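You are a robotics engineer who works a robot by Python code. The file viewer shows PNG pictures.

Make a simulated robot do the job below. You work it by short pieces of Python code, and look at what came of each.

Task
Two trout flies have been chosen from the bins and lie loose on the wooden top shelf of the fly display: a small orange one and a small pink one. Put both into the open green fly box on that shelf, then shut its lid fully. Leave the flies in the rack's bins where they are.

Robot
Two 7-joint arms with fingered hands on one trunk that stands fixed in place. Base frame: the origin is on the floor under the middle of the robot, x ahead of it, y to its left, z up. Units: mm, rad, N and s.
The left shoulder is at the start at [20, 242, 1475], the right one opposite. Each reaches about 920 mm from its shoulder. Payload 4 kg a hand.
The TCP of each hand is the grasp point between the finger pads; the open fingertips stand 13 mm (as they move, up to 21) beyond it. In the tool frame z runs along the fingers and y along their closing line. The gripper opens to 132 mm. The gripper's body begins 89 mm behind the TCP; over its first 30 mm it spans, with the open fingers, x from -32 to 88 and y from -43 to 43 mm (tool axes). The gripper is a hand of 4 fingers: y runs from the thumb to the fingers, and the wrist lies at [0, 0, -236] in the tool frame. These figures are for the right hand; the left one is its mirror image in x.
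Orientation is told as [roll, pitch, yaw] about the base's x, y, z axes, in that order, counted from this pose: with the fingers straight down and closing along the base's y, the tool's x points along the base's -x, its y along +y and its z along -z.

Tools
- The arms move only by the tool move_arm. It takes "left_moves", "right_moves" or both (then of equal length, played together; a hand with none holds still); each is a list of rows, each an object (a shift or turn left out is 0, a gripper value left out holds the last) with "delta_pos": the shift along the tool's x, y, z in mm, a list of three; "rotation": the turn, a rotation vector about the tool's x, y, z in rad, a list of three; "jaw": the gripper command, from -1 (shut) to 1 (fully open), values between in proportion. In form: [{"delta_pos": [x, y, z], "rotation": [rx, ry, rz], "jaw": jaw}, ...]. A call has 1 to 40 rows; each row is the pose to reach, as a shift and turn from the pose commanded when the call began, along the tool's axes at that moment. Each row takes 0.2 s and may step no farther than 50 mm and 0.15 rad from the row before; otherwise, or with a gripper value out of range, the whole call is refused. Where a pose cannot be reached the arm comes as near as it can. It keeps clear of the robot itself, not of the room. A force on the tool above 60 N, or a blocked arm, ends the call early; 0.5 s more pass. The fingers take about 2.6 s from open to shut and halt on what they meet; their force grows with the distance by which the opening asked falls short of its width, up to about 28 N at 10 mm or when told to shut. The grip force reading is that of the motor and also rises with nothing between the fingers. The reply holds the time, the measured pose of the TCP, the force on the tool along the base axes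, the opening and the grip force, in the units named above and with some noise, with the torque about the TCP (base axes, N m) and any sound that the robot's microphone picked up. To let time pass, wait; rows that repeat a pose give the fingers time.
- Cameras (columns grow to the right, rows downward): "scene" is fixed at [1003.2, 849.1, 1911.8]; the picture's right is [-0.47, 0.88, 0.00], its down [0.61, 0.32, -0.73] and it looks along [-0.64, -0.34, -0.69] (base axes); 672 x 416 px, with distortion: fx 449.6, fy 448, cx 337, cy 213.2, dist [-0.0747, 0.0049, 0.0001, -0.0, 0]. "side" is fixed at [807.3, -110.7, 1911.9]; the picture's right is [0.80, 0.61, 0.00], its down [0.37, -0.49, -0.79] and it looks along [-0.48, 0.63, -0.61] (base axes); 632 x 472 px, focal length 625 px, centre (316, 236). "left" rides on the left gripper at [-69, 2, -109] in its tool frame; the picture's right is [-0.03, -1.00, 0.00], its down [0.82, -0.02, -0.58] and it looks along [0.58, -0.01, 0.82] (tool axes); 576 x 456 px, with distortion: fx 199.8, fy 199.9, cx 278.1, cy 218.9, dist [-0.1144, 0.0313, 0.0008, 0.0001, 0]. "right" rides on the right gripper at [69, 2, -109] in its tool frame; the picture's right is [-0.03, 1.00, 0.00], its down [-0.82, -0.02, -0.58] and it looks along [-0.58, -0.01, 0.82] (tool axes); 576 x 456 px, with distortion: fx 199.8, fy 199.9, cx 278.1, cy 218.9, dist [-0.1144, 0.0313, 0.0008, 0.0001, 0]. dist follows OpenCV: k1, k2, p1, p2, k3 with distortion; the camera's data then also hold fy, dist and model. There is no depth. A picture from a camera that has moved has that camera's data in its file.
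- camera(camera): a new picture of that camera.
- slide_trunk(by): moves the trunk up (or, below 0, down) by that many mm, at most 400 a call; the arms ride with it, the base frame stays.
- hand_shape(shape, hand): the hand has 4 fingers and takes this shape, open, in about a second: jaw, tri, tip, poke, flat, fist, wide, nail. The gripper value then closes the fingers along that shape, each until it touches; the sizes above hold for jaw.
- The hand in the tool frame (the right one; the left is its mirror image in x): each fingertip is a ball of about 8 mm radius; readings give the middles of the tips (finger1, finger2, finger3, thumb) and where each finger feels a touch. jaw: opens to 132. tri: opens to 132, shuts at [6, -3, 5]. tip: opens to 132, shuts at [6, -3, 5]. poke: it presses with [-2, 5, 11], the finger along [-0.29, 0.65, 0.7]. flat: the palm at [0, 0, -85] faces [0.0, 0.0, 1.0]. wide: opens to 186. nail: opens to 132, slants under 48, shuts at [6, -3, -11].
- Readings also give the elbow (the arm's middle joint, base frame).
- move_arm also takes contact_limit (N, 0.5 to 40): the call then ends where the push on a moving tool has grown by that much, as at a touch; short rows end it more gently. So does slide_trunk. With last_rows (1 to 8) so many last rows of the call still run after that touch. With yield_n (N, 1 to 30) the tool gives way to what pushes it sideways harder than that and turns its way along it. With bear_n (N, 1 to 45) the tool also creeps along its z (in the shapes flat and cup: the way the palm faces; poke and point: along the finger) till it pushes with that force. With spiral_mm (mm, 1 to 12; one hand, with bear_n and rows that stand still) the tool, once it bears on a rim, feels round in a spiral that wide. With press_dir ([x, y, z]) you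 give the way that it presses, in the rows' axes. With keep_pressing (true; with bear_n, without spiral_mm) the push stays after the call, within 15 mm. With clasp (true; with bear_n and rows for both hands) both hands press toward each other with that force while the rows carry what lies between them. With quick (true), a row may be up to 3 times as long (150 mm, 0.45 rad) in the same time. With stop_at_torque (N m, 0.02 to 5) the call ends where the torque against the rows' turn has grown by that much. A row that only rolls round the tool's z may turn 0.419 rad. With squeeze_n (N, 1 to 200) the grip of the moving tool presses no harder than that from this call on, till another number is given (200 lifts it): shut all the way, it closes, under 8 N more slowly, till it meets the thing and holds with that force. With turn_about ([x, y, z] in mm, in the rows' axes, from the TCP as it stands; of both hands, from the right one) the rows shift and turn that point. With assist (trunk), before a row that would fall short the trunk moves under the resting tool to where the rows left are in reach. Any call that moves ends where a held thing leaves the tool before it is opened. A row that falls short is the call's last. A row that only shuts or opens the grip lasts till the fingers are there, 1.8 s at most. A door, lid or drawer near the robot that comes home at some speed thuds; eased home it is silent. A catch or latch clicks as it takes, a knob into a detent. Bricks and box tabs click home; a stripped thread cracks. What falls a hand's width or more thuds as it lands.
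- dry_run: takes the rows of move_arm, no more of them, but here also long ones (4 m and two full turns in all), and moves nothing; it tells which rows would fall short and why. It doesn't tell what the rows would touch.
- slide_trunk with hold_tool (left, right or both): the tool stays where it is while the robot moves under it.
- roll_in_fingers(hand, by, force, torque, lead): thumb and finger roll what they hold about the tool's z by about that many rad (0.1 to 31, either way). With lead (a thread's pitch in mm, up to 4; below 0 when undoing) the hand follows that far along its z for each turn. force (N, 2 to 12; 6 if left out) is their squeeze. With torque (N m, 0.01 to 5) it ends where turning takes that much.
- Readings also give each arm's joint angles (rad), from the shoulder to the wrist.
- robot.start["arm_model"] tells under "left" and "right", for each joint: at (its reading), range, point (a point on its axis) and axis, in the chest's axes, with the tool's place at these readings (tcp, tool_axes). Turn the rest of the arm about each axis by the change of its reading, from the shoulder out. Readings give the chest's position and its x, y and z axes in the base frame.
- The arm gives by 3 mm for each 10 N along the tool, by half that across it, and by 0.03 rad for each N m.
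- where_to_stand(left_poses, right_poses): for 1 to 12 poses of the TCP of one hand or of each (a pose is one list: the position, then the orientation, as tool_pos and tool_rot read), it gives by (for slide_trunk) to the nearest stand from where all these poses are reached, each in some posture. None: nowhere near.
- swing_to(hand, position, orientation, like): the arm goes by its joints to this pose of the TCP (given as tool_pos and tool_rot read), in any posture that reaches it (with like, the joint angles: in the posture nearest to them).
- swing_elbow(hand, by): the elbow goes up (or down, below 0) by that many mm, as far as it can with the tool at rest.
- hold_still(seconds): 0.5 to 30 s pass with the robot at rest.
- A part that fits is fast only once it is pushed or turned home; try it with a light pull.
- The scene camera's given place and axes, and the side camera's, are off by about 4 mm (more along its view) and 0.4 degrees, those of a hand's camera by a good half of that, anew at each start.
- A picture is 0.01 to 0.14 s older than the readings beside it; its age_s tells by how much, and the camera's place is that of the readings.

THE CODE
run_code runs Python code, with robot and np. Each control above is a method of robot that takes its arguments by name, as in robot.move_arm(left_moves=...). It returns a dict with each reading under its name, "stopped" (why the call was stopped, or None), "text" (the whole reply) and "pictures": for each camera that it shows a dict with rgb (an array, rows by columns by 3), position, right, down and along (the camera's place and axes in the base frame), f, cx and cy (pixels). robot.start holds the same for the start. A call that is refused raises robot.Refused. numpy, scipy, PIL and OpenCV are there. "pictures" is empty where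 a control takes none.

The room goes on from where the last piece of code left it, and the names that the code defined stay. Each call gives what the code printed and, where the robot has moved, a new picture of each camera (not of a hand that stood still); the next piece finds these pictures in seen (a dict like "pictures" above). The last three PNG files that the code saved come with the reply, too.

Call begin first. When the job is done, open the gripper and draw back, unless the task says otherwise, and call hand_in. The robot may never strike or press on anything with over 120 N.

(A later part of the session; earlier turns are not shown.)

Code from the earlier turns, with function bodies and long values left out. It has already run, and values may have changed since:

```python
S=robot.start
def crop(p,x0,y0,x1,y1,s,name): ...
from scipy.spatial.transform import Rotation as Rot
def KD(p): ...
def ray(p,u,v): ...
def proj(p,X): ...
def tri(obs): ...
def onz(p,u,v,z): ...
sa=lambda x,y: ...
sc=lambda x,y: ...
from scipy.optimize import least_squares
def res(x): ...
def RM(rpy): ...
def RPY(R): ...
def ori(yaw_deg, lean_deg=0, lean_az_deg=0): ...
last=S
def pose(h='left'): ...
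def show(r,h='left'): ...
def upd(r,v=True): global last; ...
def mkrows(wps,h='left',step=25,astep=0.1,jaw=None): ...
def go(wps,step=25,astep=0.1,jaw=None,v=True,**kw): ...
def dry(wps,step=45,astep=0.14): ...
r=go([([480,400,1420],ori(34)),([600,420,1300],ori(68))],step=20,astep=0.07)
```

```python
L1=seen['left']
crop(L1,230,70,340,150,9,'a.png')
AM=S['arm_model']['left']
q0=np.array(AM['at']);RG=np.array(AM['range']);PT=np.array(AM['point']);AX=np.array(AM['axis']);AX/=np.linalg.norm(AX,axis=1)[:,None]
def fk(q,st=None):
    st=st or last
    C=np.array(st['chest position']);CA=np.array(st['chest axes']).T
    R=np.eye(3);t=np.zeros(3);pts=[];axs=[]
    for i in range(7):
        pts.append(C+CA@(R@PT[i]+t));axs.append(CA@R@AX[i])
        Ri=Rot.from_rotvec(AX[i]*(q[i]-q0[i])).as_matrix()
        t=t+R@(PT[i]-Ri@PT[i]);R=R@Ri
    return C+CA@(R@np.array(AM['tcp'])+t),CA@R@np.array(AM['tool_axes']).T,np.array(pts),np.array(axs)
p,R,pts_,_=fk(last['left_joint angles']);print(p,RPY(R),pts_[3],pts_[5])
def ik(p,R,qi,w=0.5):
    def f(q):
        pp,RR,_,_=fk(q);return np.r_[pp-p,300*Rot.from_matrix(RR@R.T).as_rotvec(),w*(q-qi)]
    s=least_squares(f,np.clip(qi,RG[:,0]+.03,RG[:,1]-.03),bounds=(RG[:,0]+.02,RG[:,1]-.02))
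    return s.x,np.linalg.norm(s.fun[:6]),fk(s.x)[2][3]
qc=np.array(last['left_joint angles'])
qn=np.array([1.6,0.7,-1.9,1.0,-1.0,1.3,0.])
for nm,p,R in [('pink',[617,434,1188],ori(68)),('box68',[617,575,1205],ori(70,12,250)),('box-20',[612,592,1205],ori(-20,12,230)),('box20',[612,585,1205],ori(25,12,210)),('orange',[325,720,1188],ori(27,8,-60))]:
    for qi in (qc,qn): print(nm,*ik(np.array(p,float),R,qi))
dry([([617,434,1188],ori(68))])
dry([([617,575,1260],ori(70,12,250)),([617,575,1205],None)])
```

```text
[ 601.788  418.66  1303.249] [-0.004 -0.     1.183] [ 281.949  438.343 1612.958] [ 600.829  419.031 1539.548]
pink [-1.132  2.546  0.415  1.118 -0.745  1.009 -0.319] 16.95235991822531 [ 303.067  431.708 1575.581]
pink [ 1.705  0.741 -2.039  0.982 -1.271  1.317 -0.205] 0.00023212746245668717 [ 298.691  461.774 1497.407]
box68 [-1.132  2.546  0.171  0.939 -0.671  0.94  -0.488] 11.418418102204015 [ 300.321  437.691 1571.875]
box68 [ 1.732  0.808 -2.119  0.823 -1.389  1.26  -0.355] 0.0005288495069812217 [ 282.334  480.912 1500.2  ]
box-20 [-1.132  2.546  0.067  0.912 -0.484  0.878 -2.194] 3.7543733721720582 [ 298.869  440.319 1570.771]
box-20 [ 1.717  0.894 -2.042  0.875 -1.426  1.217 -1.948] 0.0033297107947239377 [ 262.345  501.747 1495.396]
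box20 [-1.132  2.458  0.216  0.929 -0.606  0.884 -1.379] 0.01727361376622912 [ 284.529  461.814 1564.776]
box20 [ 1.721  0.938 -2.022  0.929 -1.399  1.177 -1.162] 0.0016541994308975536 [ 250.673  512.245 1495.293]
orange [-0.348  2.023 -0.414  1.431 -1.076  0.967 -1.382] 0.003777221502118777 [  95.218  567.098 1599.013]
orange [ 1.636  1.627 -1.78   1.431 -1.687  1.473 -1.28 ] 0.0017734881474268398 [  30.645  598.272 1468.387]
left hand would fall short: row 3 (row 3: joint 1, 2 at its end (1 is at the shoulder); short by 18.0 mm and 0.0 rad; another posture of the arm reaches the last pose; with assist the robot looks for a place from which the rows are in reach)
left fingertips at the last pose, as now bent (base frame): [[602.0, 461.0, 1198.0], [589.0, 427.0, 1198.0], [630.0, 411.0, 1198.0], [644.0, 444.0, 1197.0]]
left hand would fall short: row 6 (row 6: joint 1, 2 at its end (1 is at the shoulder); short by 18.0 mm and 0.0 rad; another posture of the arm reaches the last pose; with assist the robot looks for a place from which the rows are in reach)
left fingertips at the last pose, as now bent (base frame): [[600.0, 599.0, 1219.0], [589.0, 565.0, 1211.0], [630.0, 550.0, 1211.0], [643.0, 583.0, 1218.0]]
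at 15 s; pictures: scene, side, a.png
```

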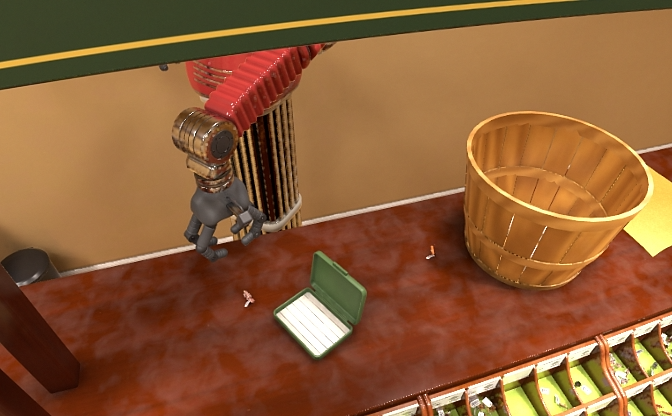

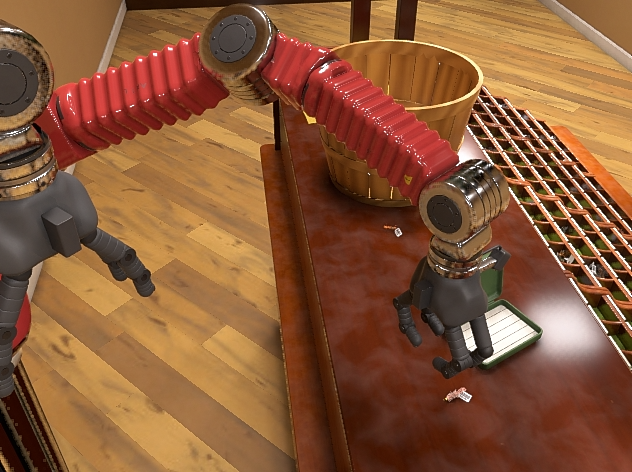

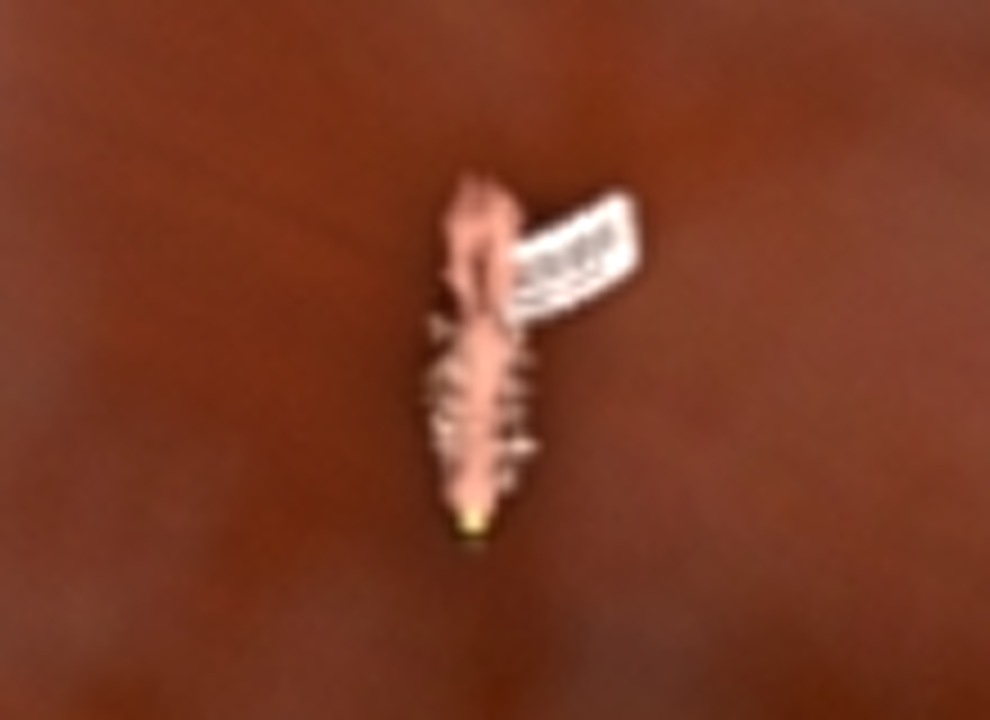

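```python
r=upd(robot.slide_trunk(by=-140,hold_tool='left'));print(r['text'])
qc=np.array(last['left_joint angles'])
for nm,p,R in [('pink',[617,434,1188],ori(68)),('box68',[617,575,1205],ori(70,12,250)),('box-20',[612,592,1205],ori(-20,12,230)),('box20',[612,585,1205],ori(25,12,210)),('orange',[325,720,1188],ori(27,8,-60))]:
    print(nm,*ik(np.array(p,float),R,qc))
dry([([617,434,1188],ori(68))])
dry([([617,575,1260],ori(70,12,250)),([617,575,1205],None)])
```

```text
t 17.2 stop None pos [603.7, 418.2, 1302.0] rot [-0.005, 0.001, 1.184] F [0.6, -1.5, -0.3] w 28.4 gf 0.0
t: 17.2
left_tool_pos: [603.7, 418.2, 1302.0]
left_tool_rot: [-0.005, 0.001, 1.184]
left_contact_force: [0.6, -1.5, -0.3]
left_ft_torque: [0.01, -0.01, 0.01]
left_grip_width: 28.4
left_grip_force: 0.0
left_shape: nail
left_fingertips: [[-18.3, 22.8, -10.5], [18.3, 21.6, -10.8], [18.4, -21.8, -11.3], [-17.8, -23.5, -9.5]]
left_joint angles: [-0.871, 2.559, 0.681, 0.915, -0.857, 1.587, -0.307]
left_elbow: [274.0, 420.4, 1512.2]
right_tool_pos: [394.0, 65.7, 1372.3]
right_tool_rot: [-0.001, 0.0, 0.0]
right_contact_force: [0.0, 0.6, 0.0]
right_ft_torque: [-0.02, 0.0, -0.01]
right_grip_width: 132.1
right_grip_force: 0.0
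right_shape: jaw
right_fingertips: [[17.4, 73.6, 5.5], [-18.7, 74.2, 4.9], [-18.0, -73.3, 4.4], [18.1, -73.3, 5.0]]
right_joint angles: [1.916, 0.03, -1.164, 1.431, 1.874, -2.009, -0.031]
right_elbow: [351.7, -224.9, 1462.9]
trunk travel left (down, up): [-560.0, 195.0]
chest position: [3.8, 0.5, 1334.7]
chest axes: [[0.9999, 0.0, -0.0131], [0.0, 1.0, -0.0001], [0.0131, 0.0001, 0.9999]]
pink [-1.029  2.513  0.659  0.971 -0.889  1.387 -0.306] 0.00032486401979643095 [ 291.754  435.447 1464.857]
box68 [-1.035  2.452  0.572  0.784 -1.023  1.351 -0.475] 0.0004439390715086427 [ 281.401  455.015 1454.925]
box-20 [-1.034  2.344  0.705  0.837 -1.134  1.333 -2.041] 0.0029925867559521483 [ 260.893  481.927 1446.359]
box20 [-0.994  2.312  0.674  0.893 -1.078  1.281 -1.254] 0.001344153346474796 [ 249.516  490.705 1450.844]
orange [-0.008  2.099 -0.432  1.416 -1.092  1.293 -1.424] 0.003975126874448041 [  54.524  554.837 1502.203]
every row is in reach
left fingertips at the last pose, as now bent (base frame): [[602.0, 459.0, 1197.0], [589.0, 425.0, 1197.0], [630.0, 409.0, 1197.0], [644.0, 442.0, 1196.0]]
every row is in reach
left fingertips at the last pose, as now bent (base frame): [[600.0, 597.0, 1218.0], [589.0, 563.0, 1211.0], [630.0, 548.0, 1211.0], [643.0, 581.0, 1217.0]]
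at 17 s; pictures: scene, right, side
```

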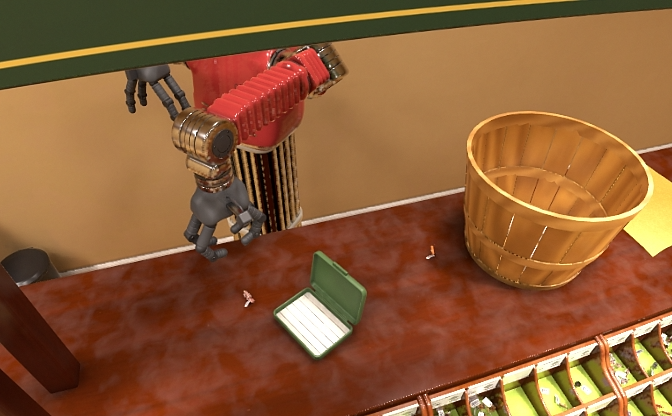

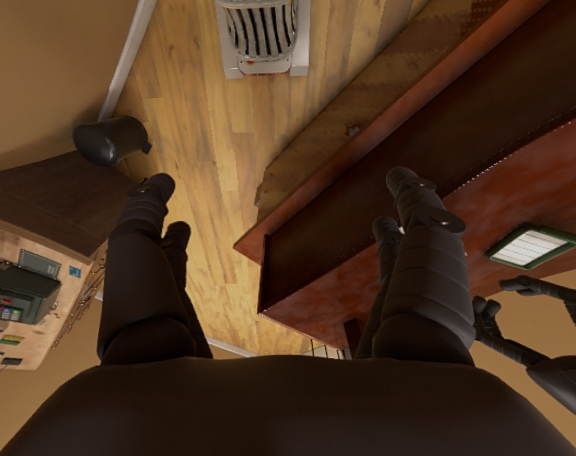

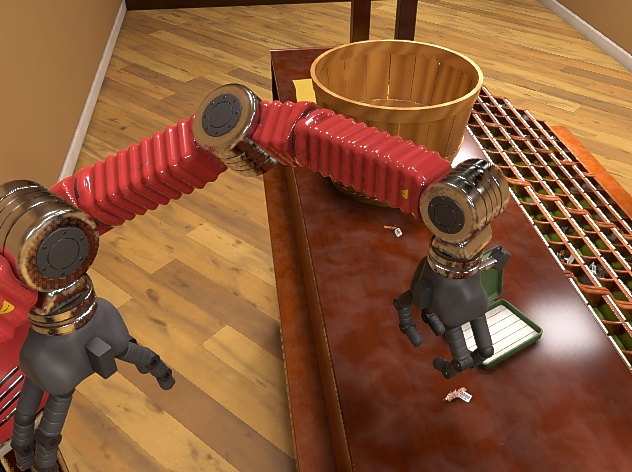

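```python
def cam(c='left'):
    r=robot.camera(camera=c);return r['pictures'][c]
Rp=ori(68)
go([([600,395,1225],Rp)],step=15)
go([([600,395,1215],Rp)],step=15)
L2=cam()
r=go([([600,395,1175],Rp)],step=2,contact_limit=2.0);print(r['text'])
r=upd(robot.hold_still(seconds=0.6));print(r['left_mean force'],r['left_fingertips'])
L3=cam()
crop(L2,200,40,360,220,5,'a.png');crop(L3,200,40,360,220,5,'b.png')
```

```text
t 19.0 stop None pos [598.3, 395.0, 1221.8] rot [0.003, -0.003, 1.188] F [0.5, -0.2, 0.9] w 28.4 gf 0.2
t 19.8 stop None pos [599.9, 394.8, 1215.2] rot [0.003, -0.001, 1.188] F [-0.2, 0.4, 0.6] w 28.4 gf 0.1
t 24.1 stop stopped in row 19 (left hand): the force on the tool changed by as much as was asked; the commanded pose now lies on the row's line, as far along as the tool got pos [602.6, 394.2, 1183.7] rot [-0.004, 0.002, 1.188] F [0.5, 0.5, 0.3] w 28.6 gf 0.1
t: 24.1
left_tool_pos: [602.6, 394.2, 1183.7]
left_tool_rot: [-0.004, 0.002, 1.188]
left_contact_force: [0.5, 0.5, 0.3]
left_ft_torque: [0.02, -0.01, -0.02]
left_grip_width: 28.6
left_grip_force: 0.1
left_shape: nail
left_fingertips: [[-18.3, 22.8, -10.5], [18.3, 21.6, -10.8], [18.4, -21.8, -11.3], [-17.9, -22.9, -11.0]]
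left_touch: [-, -, -, [-20.8, -21.3, -3.5]]
left_joint angles: [-0.96, 2.503, 0.646, 1.155, -0.904, 1.328, -0.173]
left_elbow: [284.4, 440.9, 1479.7]
right_tool_pos: [395.2, 65.9, 1371.7]
right_tool_rot: [-0.001, 0.002, 0.0]
right_contact_force: [-0.3, -0.6, 0.4]
right_ft_torque: [-0.02, -0.02, 0.01]
right_grip_width: 132.1
right_grip_force: 0.1
right_shape: jaw
right_fingertips: [[17.4, 73.6, 5.5], [-18.7, 74.2, 4.9], [-18.0, -73.3, 4.4], [18.1, -73.3, 5.0]]
right_joint angles: [1.92, 0.028, -1.164, 1.426, 1.874, -2.011, -0.033]
right_elbow: [352.3, -222.8, 1462.3]
left joints allow a turn about the tool's z of: [2.793, -3.142]
trunk travel left (down, up): [-560.0, 195.0]
chest position: [5.0, 0.1, 1332.0]
chest axes: [[0.9999, 0.0, -0.0135], [0.0, 1.0, 0.0], [0.0135, 0.0, 0.9999]]
stopped in row 19 (left hand): the force on the tool changed by as much as was asked; the commanded pose now lies on the row's line, as far along as the tool got
t 24.6 stop None pos [602.6, 394.2, 1183.7] rot [-0.004, 0.004, 1.188] F [-0.4, 0.7, 0.4] w 28.6 gf 0.0
[-0.05, 0.08, 0.8] [[-18.3, 22.8, -10.5], [18.3, 21.6, -10.8], [18.4, -21.8, -11.3], [-17.9, -22.9, -11.0]]
at 25 s; pictures: scene, left, side, a.png, b.png
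```

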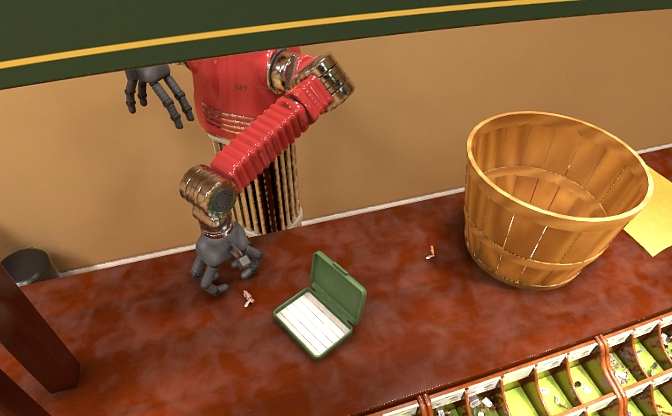

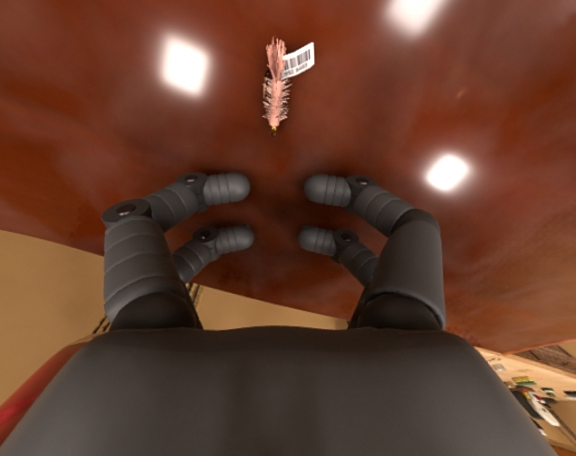

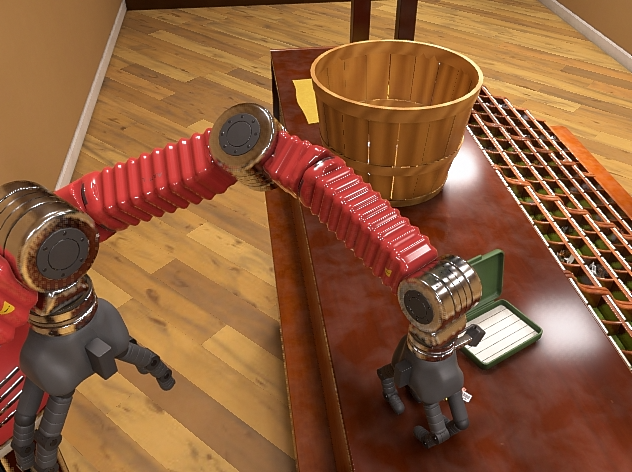

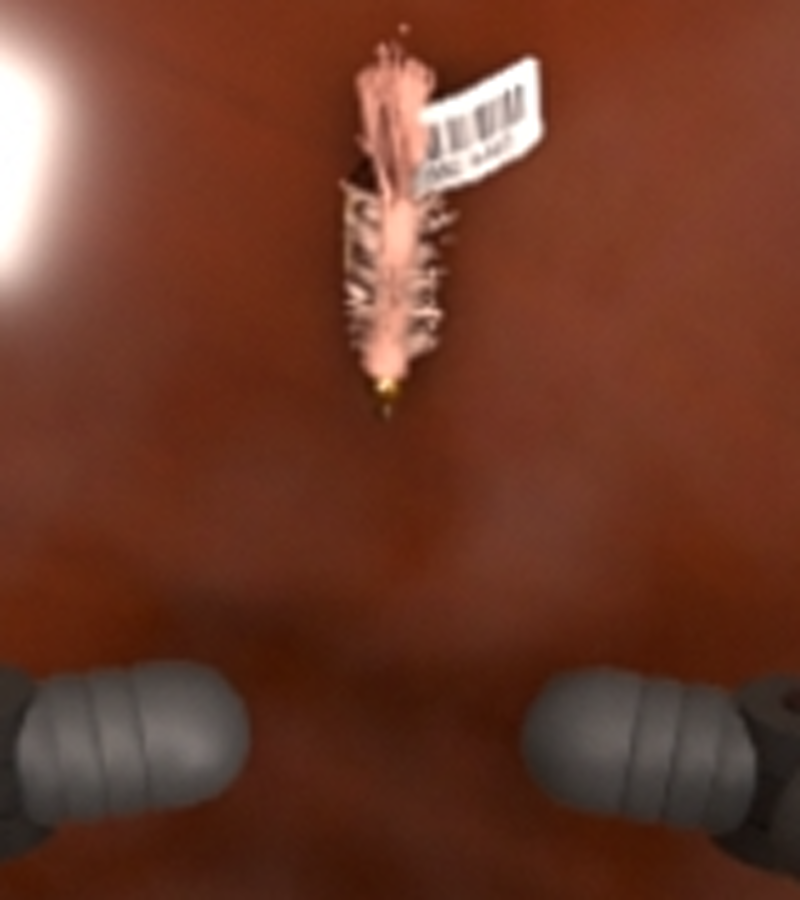

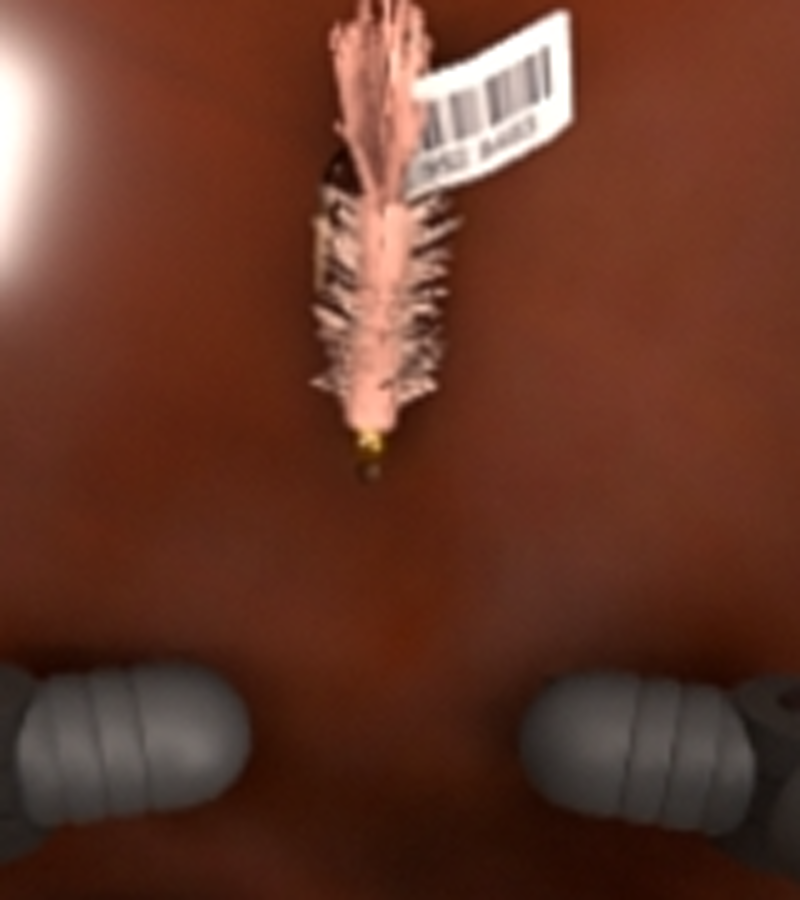

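```python
ZS=1187.2
c2=lambda x,y:(L2,200+(x+.5)/5-.5,40+(y+.5)/5-.5)
c3=lambda x,y:(L3,200+(x+.5)/5-.5,40+(y+.5)/5-.5)
c1=lambda x,y:(L1,230+(x+.5)/9-.5,70+(y+.5)/9-.5)
print('bead',tri([c1(473,520),c2(386,387),c3(370,442)]))
print('tagcorner',tri([c1(625,190),c2(535,57),c3(566,10)]))
for n,uv in [('bead',(370,442)),('bodyend',(384,205)),('bodyL',(358,300)),('bodyR',(402,300)),('hackL',(318,300)),('hackR',(450,300)),('tagnear',(410,198)),('tagfar',(574,120)),('tail',(380,0))]:
    print(n,onz(*c3(*uv),1191))
p,R=pose()
print('tips proj',proj(L3,[p+R@np.array(t) for t in last['left_fingertips']]))
print(p+R@np.array([-18,0,-11]))
```

```text
bead (array([ 616.641,  441.062, 1174.002]), [0.4, 0.8, 0.7])
tagcorner (array([ 645.068,  469.985, 1186.559]), [0.8, 1.1, 0.4])
bead [ 617.283  443.76  1191.   ]
bodyend [ 625.567  461.935 1191.   ]
bodyL [ 620.72   455.686 1191.   ]
bodyR [ 624.413  454.301 1191.   ]
hackL [ 617.367  456.961 1191.   ]
hackR [ 628.452  452.811 1191.   ]
tagnear [ 627.851  461.657 1191.   ]
tagfar [ 642.74   462.456 1191.   ]
tail [ 630.407  475.682 1191.   ]
tips proj [[240.153 191.711]
 [246.542 241.98 ]
 [312.667 243.861]
 [322.729 194.711]]
[ 609.299  410.954 1194.628]
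at 25 s; pictures: none, as the robot has not moved
```

```python
def fix(p):
    q=dict(p);q['position']=np.array(p['position'])+2.4*np.array(p['right'])+2.95*np.array(p['down']);return q
def lcam(): return fix(cam('left'))
F3=fix(L3)
a=onz(F3,*c3(370,442)[1:],1190.5);b=onz(F3,*c3(384,205)[1:],1190.5);print(a,b)
G=(a+b)/2;print(G)
PIN=np.array([-18,0,-3.5])   # lowest point between camera-side tips
def at(pt,R): return np.array(pt,float)-R@PIN
def pin():
    p,R=pose();return p+R@PIN
Rp=ori(66,1.5,66)
p,_=pose()
go([(p+[0,0,25],Rp)],step=8)
go([(at([G[0],G[1],ZS+22],Rp),Rp)],step=10,jaw=-0.62)
go([(at([G[0],G[1],ZS+10],Rp),Rp)],step=4)
go([(at([G[0],G[1],ZS+5],Rp),Rp)],step=3)
print(pin(),last['left_fingertips'])
L4=lcam();crop(L4,200,110,360,270,6,'a.png');print(proj(L4,[a,b,G,pin()]))
```

```text
[ 618.507  440.301 1190.5  ] [ 626.973  458.876 1190.5  ]
[ 622.74   449.589 1190.5  ]
t 25.8 stop None pos [600.0, 395.0, 1209.9] rot [0.001, 0.024, 1.152] F [-0.4, -1.0, 0.0] w 29.6 gf 0.0
t 27.4 stop None pos [618.1, 431.4, 1206.7] rot [0.003, 0.024, 1.152] F [-0.1, -0.7, 0.1] w 23.5 gf 0.0
t 28.4 stop None pos [615.8, 433.4, 1192.6] rot [-0.006, 0.029, 1.152] F [0.6, 0.4, -0.4] w 23.5 gf 0.1
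t 29.3 stop None pos [613.3, 432.6, 1189.2] rot [0.002, 0.024, 1.151] F [0.6, -0.4, -0.2] w 23.5 gf 0.0
[ 620.675  449.106 1192.267] [[-16.9, 19.6, -11.0], [18.1, 19.7, -10.4], [18.0, -20.0, -11.4], [-17.8, -21.6, -10.7]]
[[276.866 193.635]
 [277.975 162.103]
 [277.393 178.596]
 [274.449 181.811]]
at 29 s; pictures: scene, left, side, a.png
```

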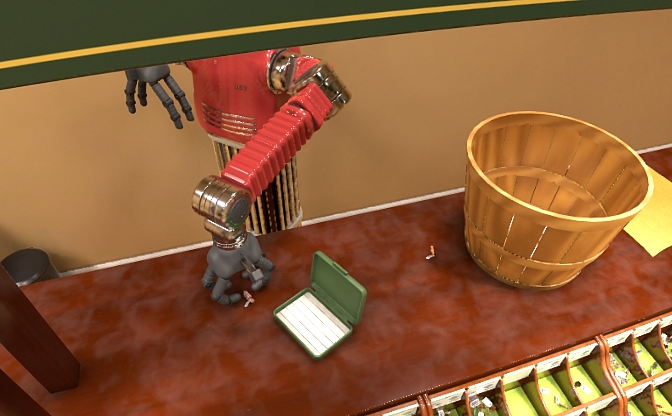

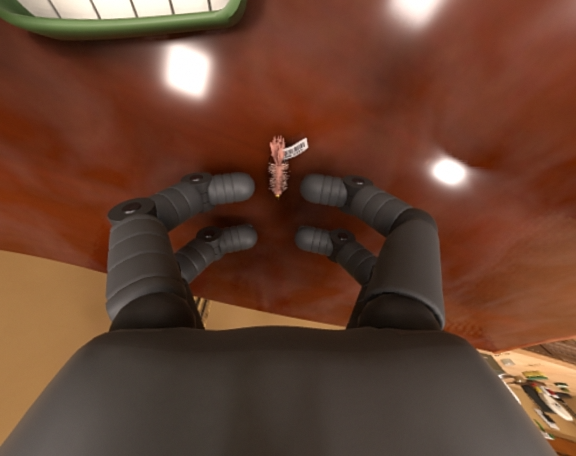

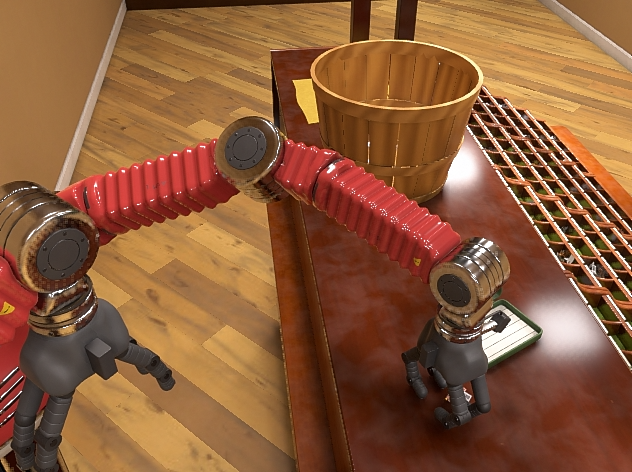

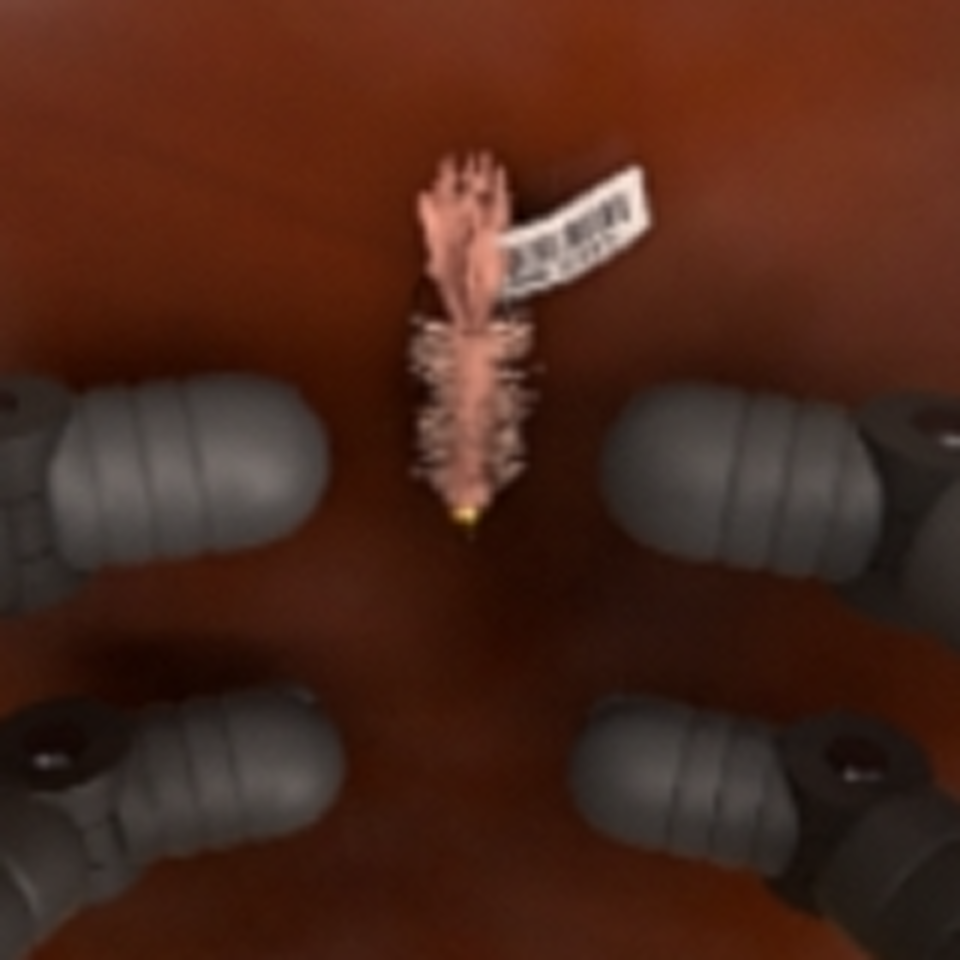

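```python
r=upd(robot.move_arm(left_moves=[{'delta_pos':[-1.5,-0.5,3]}]))
r=upd(robot.move_arm(left_moves=[{}]*4,bear_n=3));print(r.get('left_touch'),pin())
r=upd(robot.move_arm(left_moves=[{'jaw':-1}]*6,bear_n=3,squeeze_n=5));print(r['text'])
L5=lcam();crop(L5,200,110,360,270,6,'a.png')
```

```text
t 29.8 stop None pos [614.3, 434.5, 1185.6] rot [0.002, 0.025, 1.152] F [0.1, -0.1, -0.1] w 23.5 gf 0.0
t 30.8 stop None pos [614.6, 434.7, 1183.2] rot [0.002, 0.022, 1.152] F [0.5, 0.3, 3.6] w 23.7 gf 0.1
[[-22.1, 15.7, -2.4], None, None, [-20.8, -18.1, -2.3]] [ 621.956  451.208 1186.303]
t 32.4 stop None pos [614.1, 433.8, 1182.8] rot [0.002, 0.022, 1.152] F [0.5, -0.6, 4.2] w 5.3 gf 4.7
t: 32.4
left_tool_pos: [614.1, 433.8, 1182.8]
left_tool_rot: [0.002, 0.022, 1.152]
left_contact_force: [0.5, -0.6, 4.2]
left_mean force: [0.1, 0.24, 3.04]
left_ft_torque: [0.07, -0.05, -0.02]
left_grip_width: 5.3
left_grip_force: 4.7
left_shape: nail
left_fingertips: [[-18.8, 11.8, -11.2], [18.1, 5.6, -11.3], [18.8, -7.3, -12.6], [-18.8, -12.8, -11.1]]
left_touch: [[-18.2, 7.4, -9.1], -, -, [-18.7, -7.6, -8.8]]
left_joint angles: [-1.028, 2.506, 0.651, 0.969, -0.866, 1.393, -0.356]
left_elbow: [287.1, 435.6, 1461.4]
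right_tool_pos: [394.9, 65.8, 1371.8]
right_tool_rot: [-0.001, 0.0, 0.0]
right_contact_force: [0.1, 0.1, 0.5]
right_mean force: [-0.1, -0.23, 0.22]
right_ft_torque: [-0.02, -0.01, 0.0]
right_grip_width: 132.1
right_grip_force: 0.1
right_shape: jaw
right_fingertips: [[17.4, 73.6, 5.5], [-18.7, 74.2, 4.9], [-18.0, -73.3, 4.4], [18.1, -73.3, 5.0]]
right_joint angles: [1.92, 0.028, -1.164, 1.426, 1.874, -2.011, -0.033]
right_elbow: [352.3, -222.8, 1462.3]
left joints allow a turn about the tool's z of: [2.618, -3.316]
trunk travel left (down, up): [-560.0, 195.0]
chest position: [4.7, 0.0, 1332.0]
chest axes: [[0.9999, 0.0, -0.0132], [0.0, 1.0, 0.0001], [0.0132, -0.0001, 0.9999]]
at 32 s; pictures: scene, left, side, a.png
```

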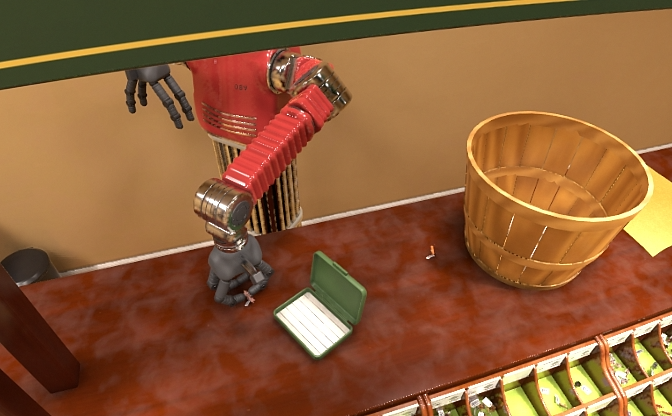

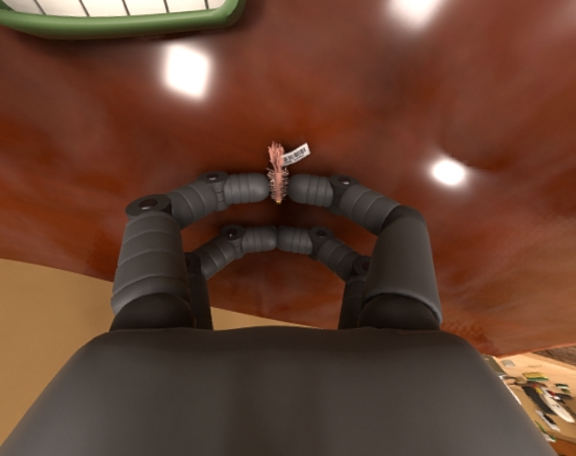

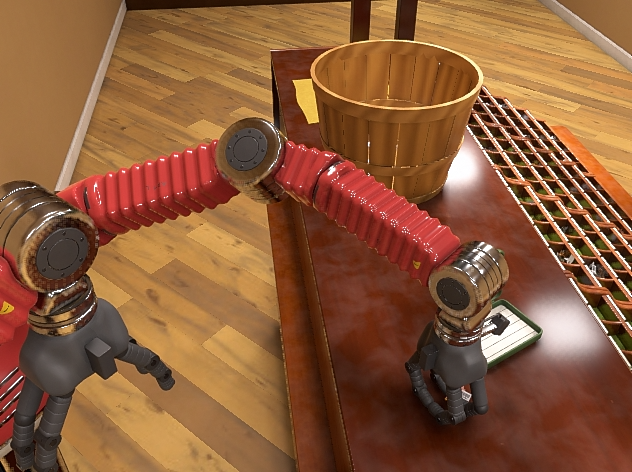

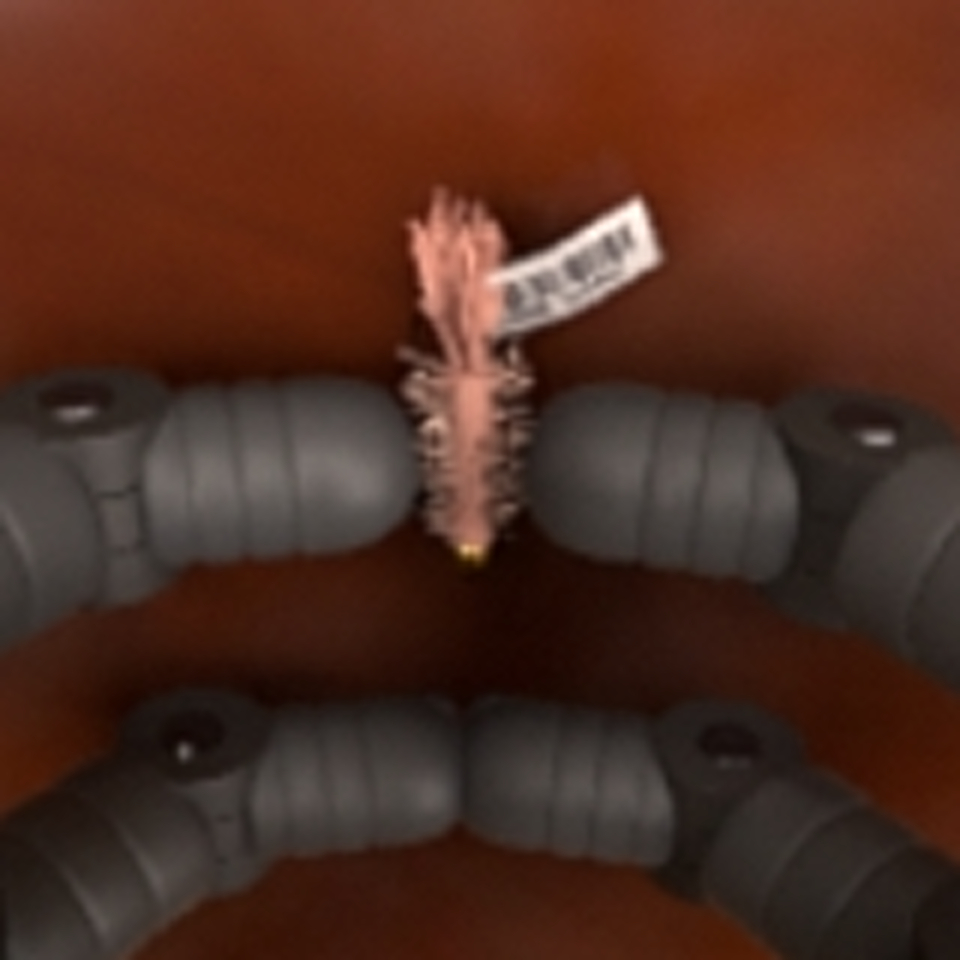

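```python
p,R=pose()
r=go([(p+[0,0,48],None)],step=8);print(r.get('left_touch'),r['left_fingertips'])
L6=lcam();crop(L6,200,110,360,270,6,'a.png')
```

```text
t 34.1 stop None pos [613.5, 435.8, 1229.2] rot [0.003, 0.023, 1.152] F [-0.2, 0.9, -0.2] w 4.4 gf 5.2
[[-17.7, 5.3, -9.9], None, None, [-18.9, -7.1, -10.4]] [[-18.8, 11.8, -11.2], [18.1, 5.6, -11.3], [18.8, -7.3, -12.6], [-18.8, -12.8, -11.1]]
at 34 s; pictures: scene, left, side, a.png
```

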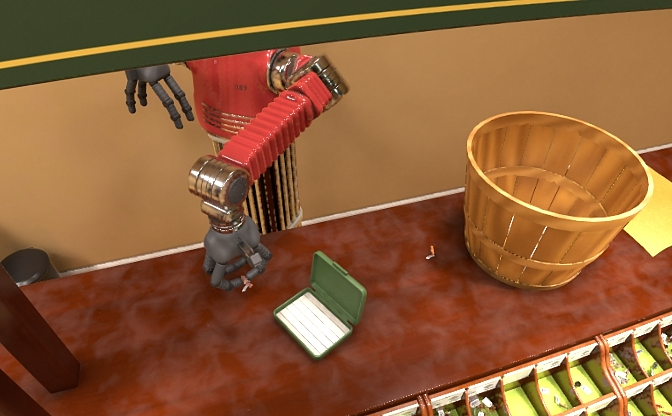

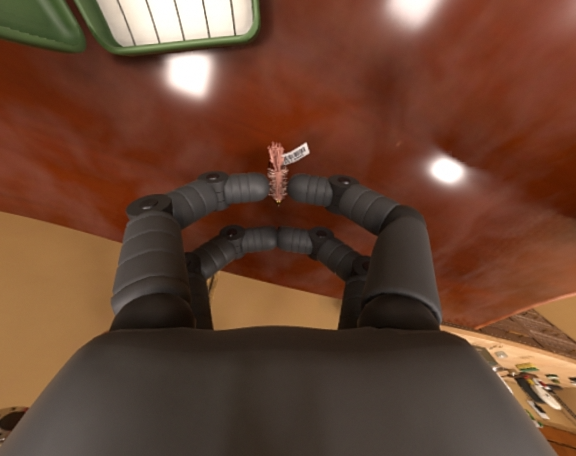

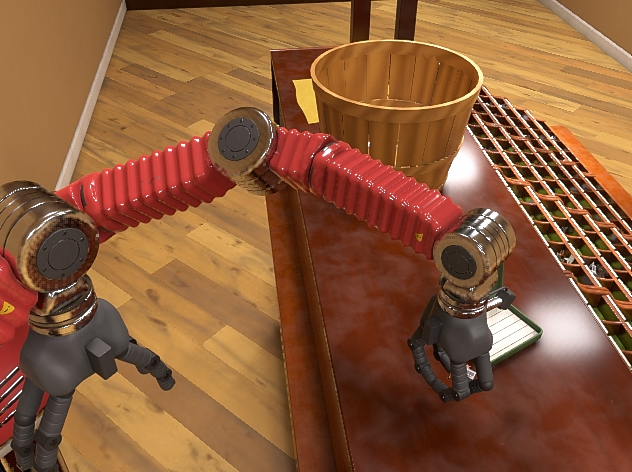

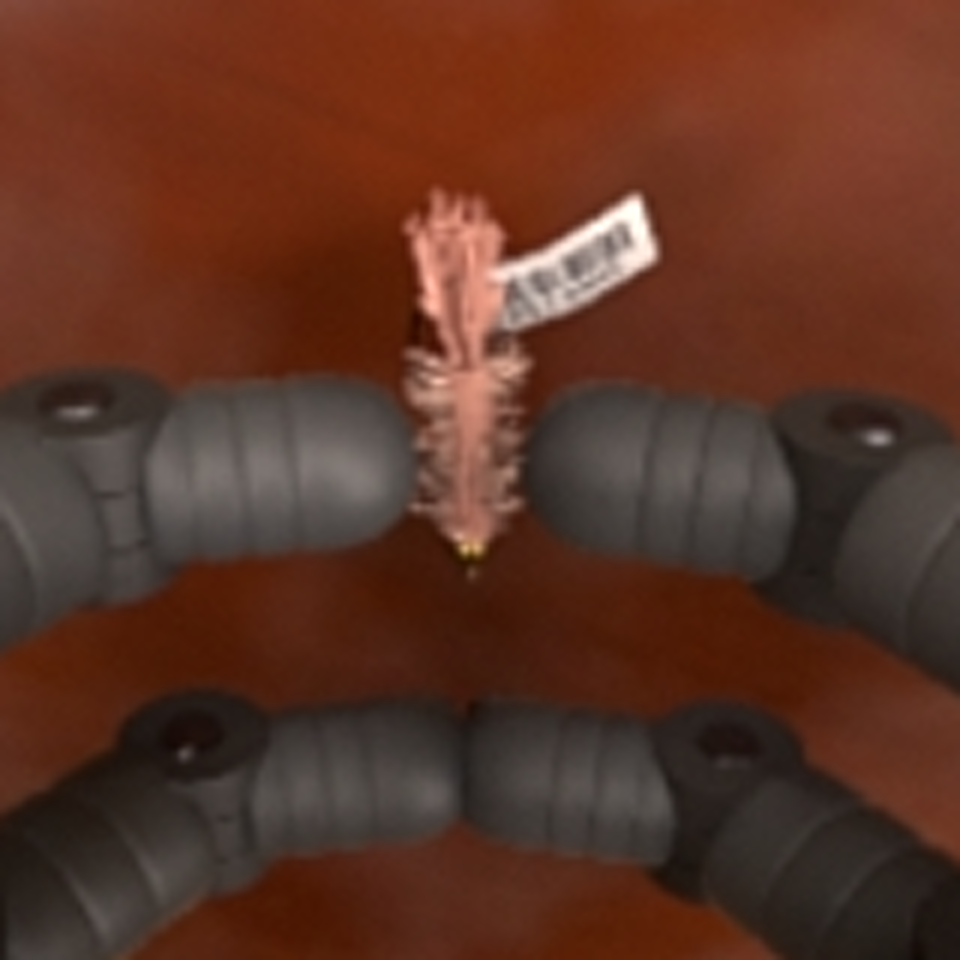

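```python
def tool_pt(Lp,u,v,x):
    p,R=pose();o,d=ray(Lp,u,v);o=R.T@(o-p);d=R.T@d;return o+d*(x-o[0])/d[0]
for n,uv in [('PIP',(148,204)),('DIP',(213,177)),('tDIP',(345,182)),('tPIP',(410,220))]: print(n,tool_pt(L6,*uv,-27 if n!='tPIP' else -20))
BC=np.array([617.4,592.4,0]);U=np.array([0.335,0.942,0]);V=np.array([0.942,-0.335,0])
def B(u,v,z): return BC+u*U+v*V+[0,0,z]
Rb=ori(-19.6,7,250.4)
p,_=pose()
wps=[(p+[0,0,20],None),(at(B(-150,30,1255),Rb),Rb),(at(B(-70,20,1250),Rb),Rb)]
dry(wps+[(at(B(-5,8,1240),Rb),Rb),(at(B(-5,8,1198),Rb),Rb)])
r=go(wps,step=12,astep=0.07);print(r.get('left_touch'),r['left_joint angles'])
L7=lcam();crop(L7,60,0,400,240,3,'a.png')
```

```text
PIP [-27.     48.142 -48.268]
DIP [-27.     29.815 -23.482]
tDIP [-27.    -31.594 -25.719]
tPIP [-20.    -55.822 -45.25 ]
every row is in reach
left fingertips at the last pose, as now bent (base frame): [[628.0, 594.0, 1207.0], [592.0, 600.0, 1206.0], [588.0, 588.0, 1206.0], [620.0, 570.0, 1204.0]]
t 40.7 stop None pos [596.2, 525.0, 1245.6] rot [0.114, 0.001, -0.346] F [0.4, -0.1, 0.9] w 4.4 gf 5.3
[[-18.5, 5.4, -10.3], None, None, [-19.1, -7.3, -10.7]] [-0.951, 2.386, 0.752, 0.93, -1.119, 1.513, -1.922]
at 41 s; pictures: scene, left, side, a.png
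```

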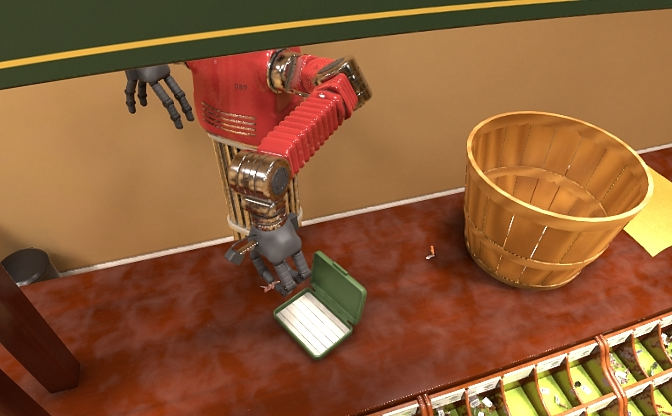

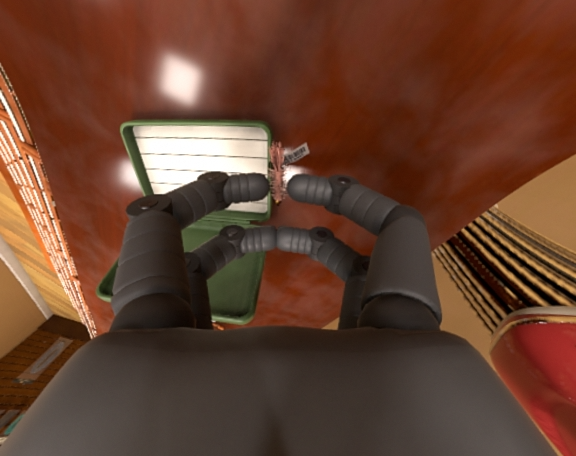

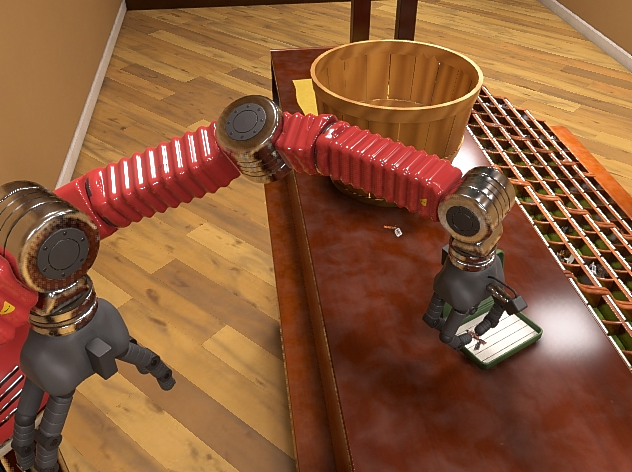

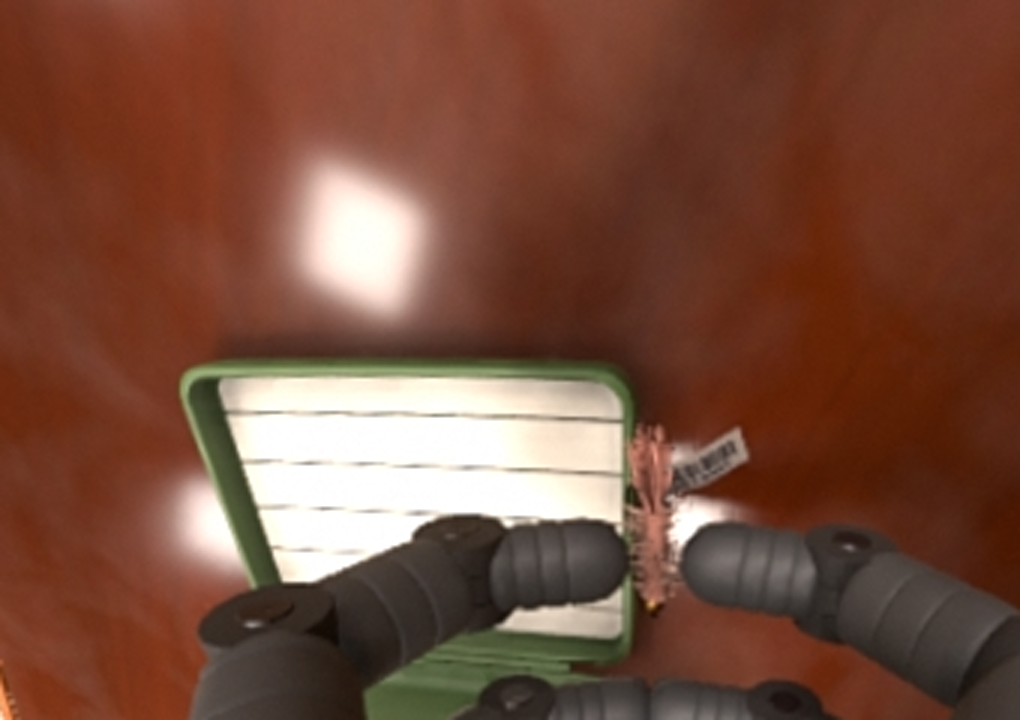

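```python
def uv_(X): d=X-BC;return np.array([d@U,d@V,X[2]])
c7=lambda x,y:(L7,60+(x+.5)/3-.5,(y+.5)/3-.5)
for z in (1200,1204):
  for n,xy in [('front outer',(400,361)),('front inner',(400,376)),('near outer',(634,500)),('near inner',(624,620)),('far outer',(215,480)),('rear outer',(590,667)),('rear inner',(590,657))]:
    print(z,n,uv_(onz(*c7(*xy),z)))
F1=fix(L1)
crop(L1,130,0,300,50,6,'a.png');crop(L6,60,0,280,70,5,'b.png');crop(L7,90,100,300,340,4,'c.png')
```

```text
1200 front outer [  -1.283   45.064 1200.   ]
1200 front inner [  -0.552   41.365 1200.   ]
1200 near outer [ -62.109   10.465 1200.   ]
1200 near inner [ -59.083  -28.125 1200.   ]
1200 far outer [  67.808   11.575 1200.   ]
1200 rear outer [ -47.658  -47.19  1200.   ]
1200 rear inner [ -47.828  -43.169 1200.   ]
1204 front outer [  -3.427   45.678 1204.   ]
1204 front inner [  -2.715   42.074 1204.   ]
1204 near outer [ -62.684   11.971 1204.   ]
1204 near inner [ -59.736  -25.623 1204.   ]
1204 far outer [  63.881   13.053 1204.   ]
1204 rear outer [ -48.605  -44.196 1204.   ]
1204 rear inner [ -48.771  -40.279 1204.   ]
at 41 s; pictures: a.png, b.png, c.png
```

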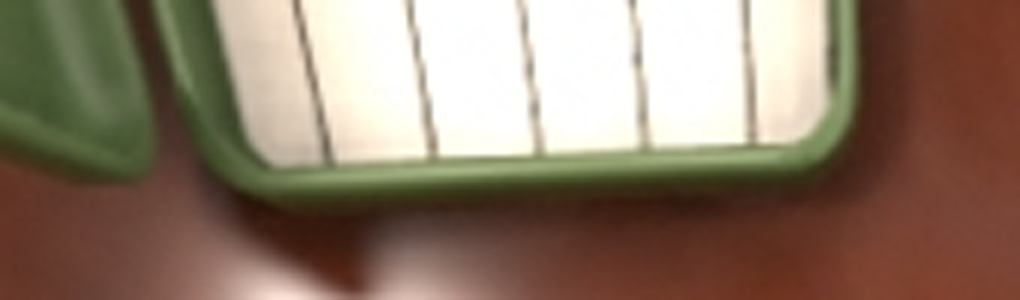

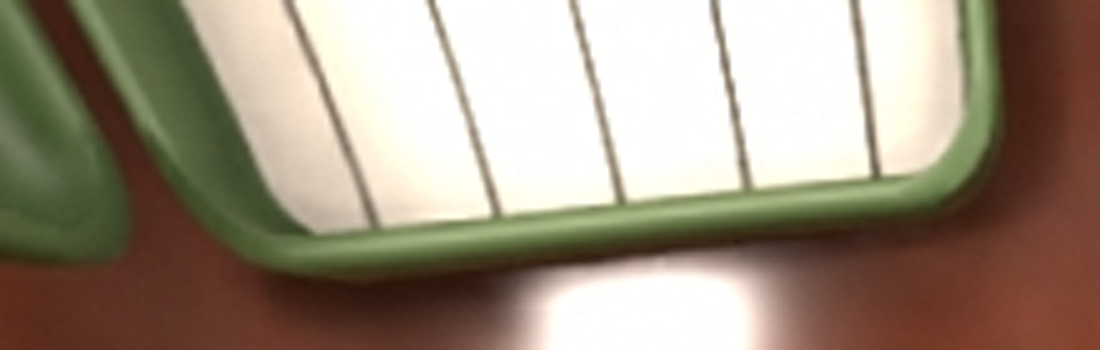

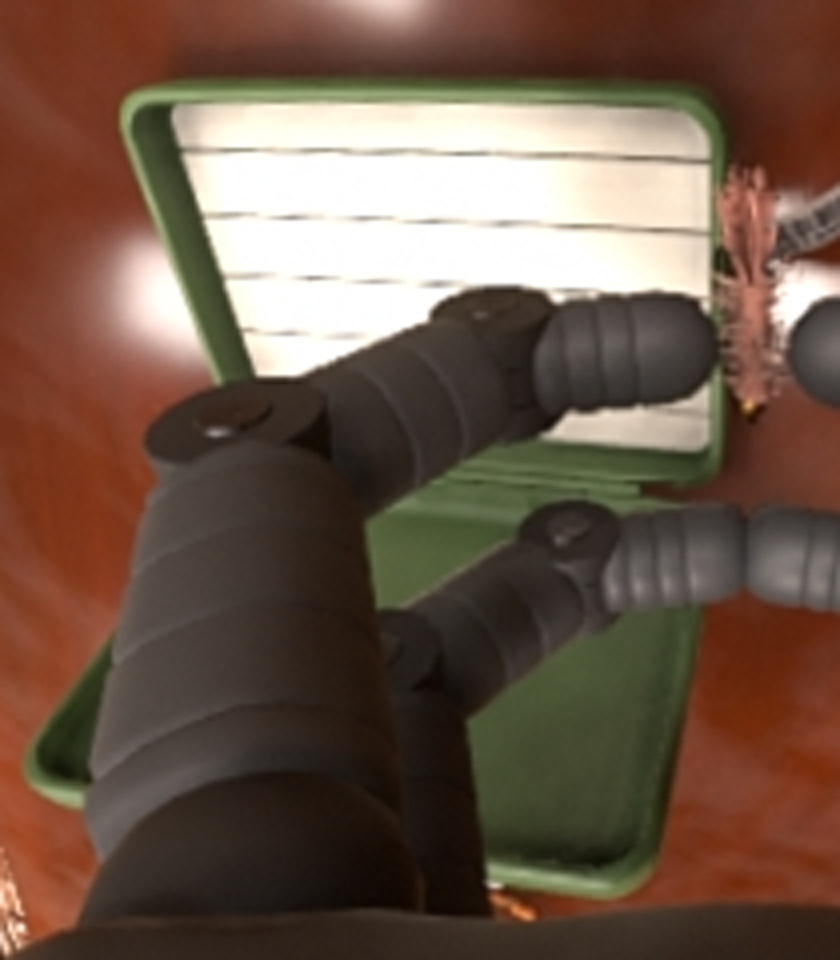

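```python
Rb=ori(-19.6,5,250.4)
r=go([(at(B(-18,10,1235),Rb),Rb)],step=10);print(uv_(pin()))
r=go([(at(B(-18,8,1212),Rb),Rb)],step=5,contact_limit=2.5);print(uv_(pin()),r.get('left_touch'),r['left_joint angles'])
L8=lcam();crop(L8,120,80,440,320,3,'a.png')
```

```text
t 42.4 stop None pos [604.6, 578.7, 1233.3] rot [0.091, -0.004, -0.343] F [0.5, 0.6, 0.4] w 4.4 gf 4.9
[ -17.535   10.514 1236.857]
t 43.9 stop None pos [603.1, 577.2, 1208.5] rot [0.086, 0.007, -0.342] F [0.3, -0.3, -0.2] w 4.4 gf 5.0
[ -19.415    9.642 1211.861] [[-18.2, 5.9, -9.6], None, None, [-19.3, -7.1, -9.8]] [-1.11, 2.409, 0.759, 0.656, -1.056, 1.508, -2.129]
at 44 s; pictures: scene, left, side, a.png
```

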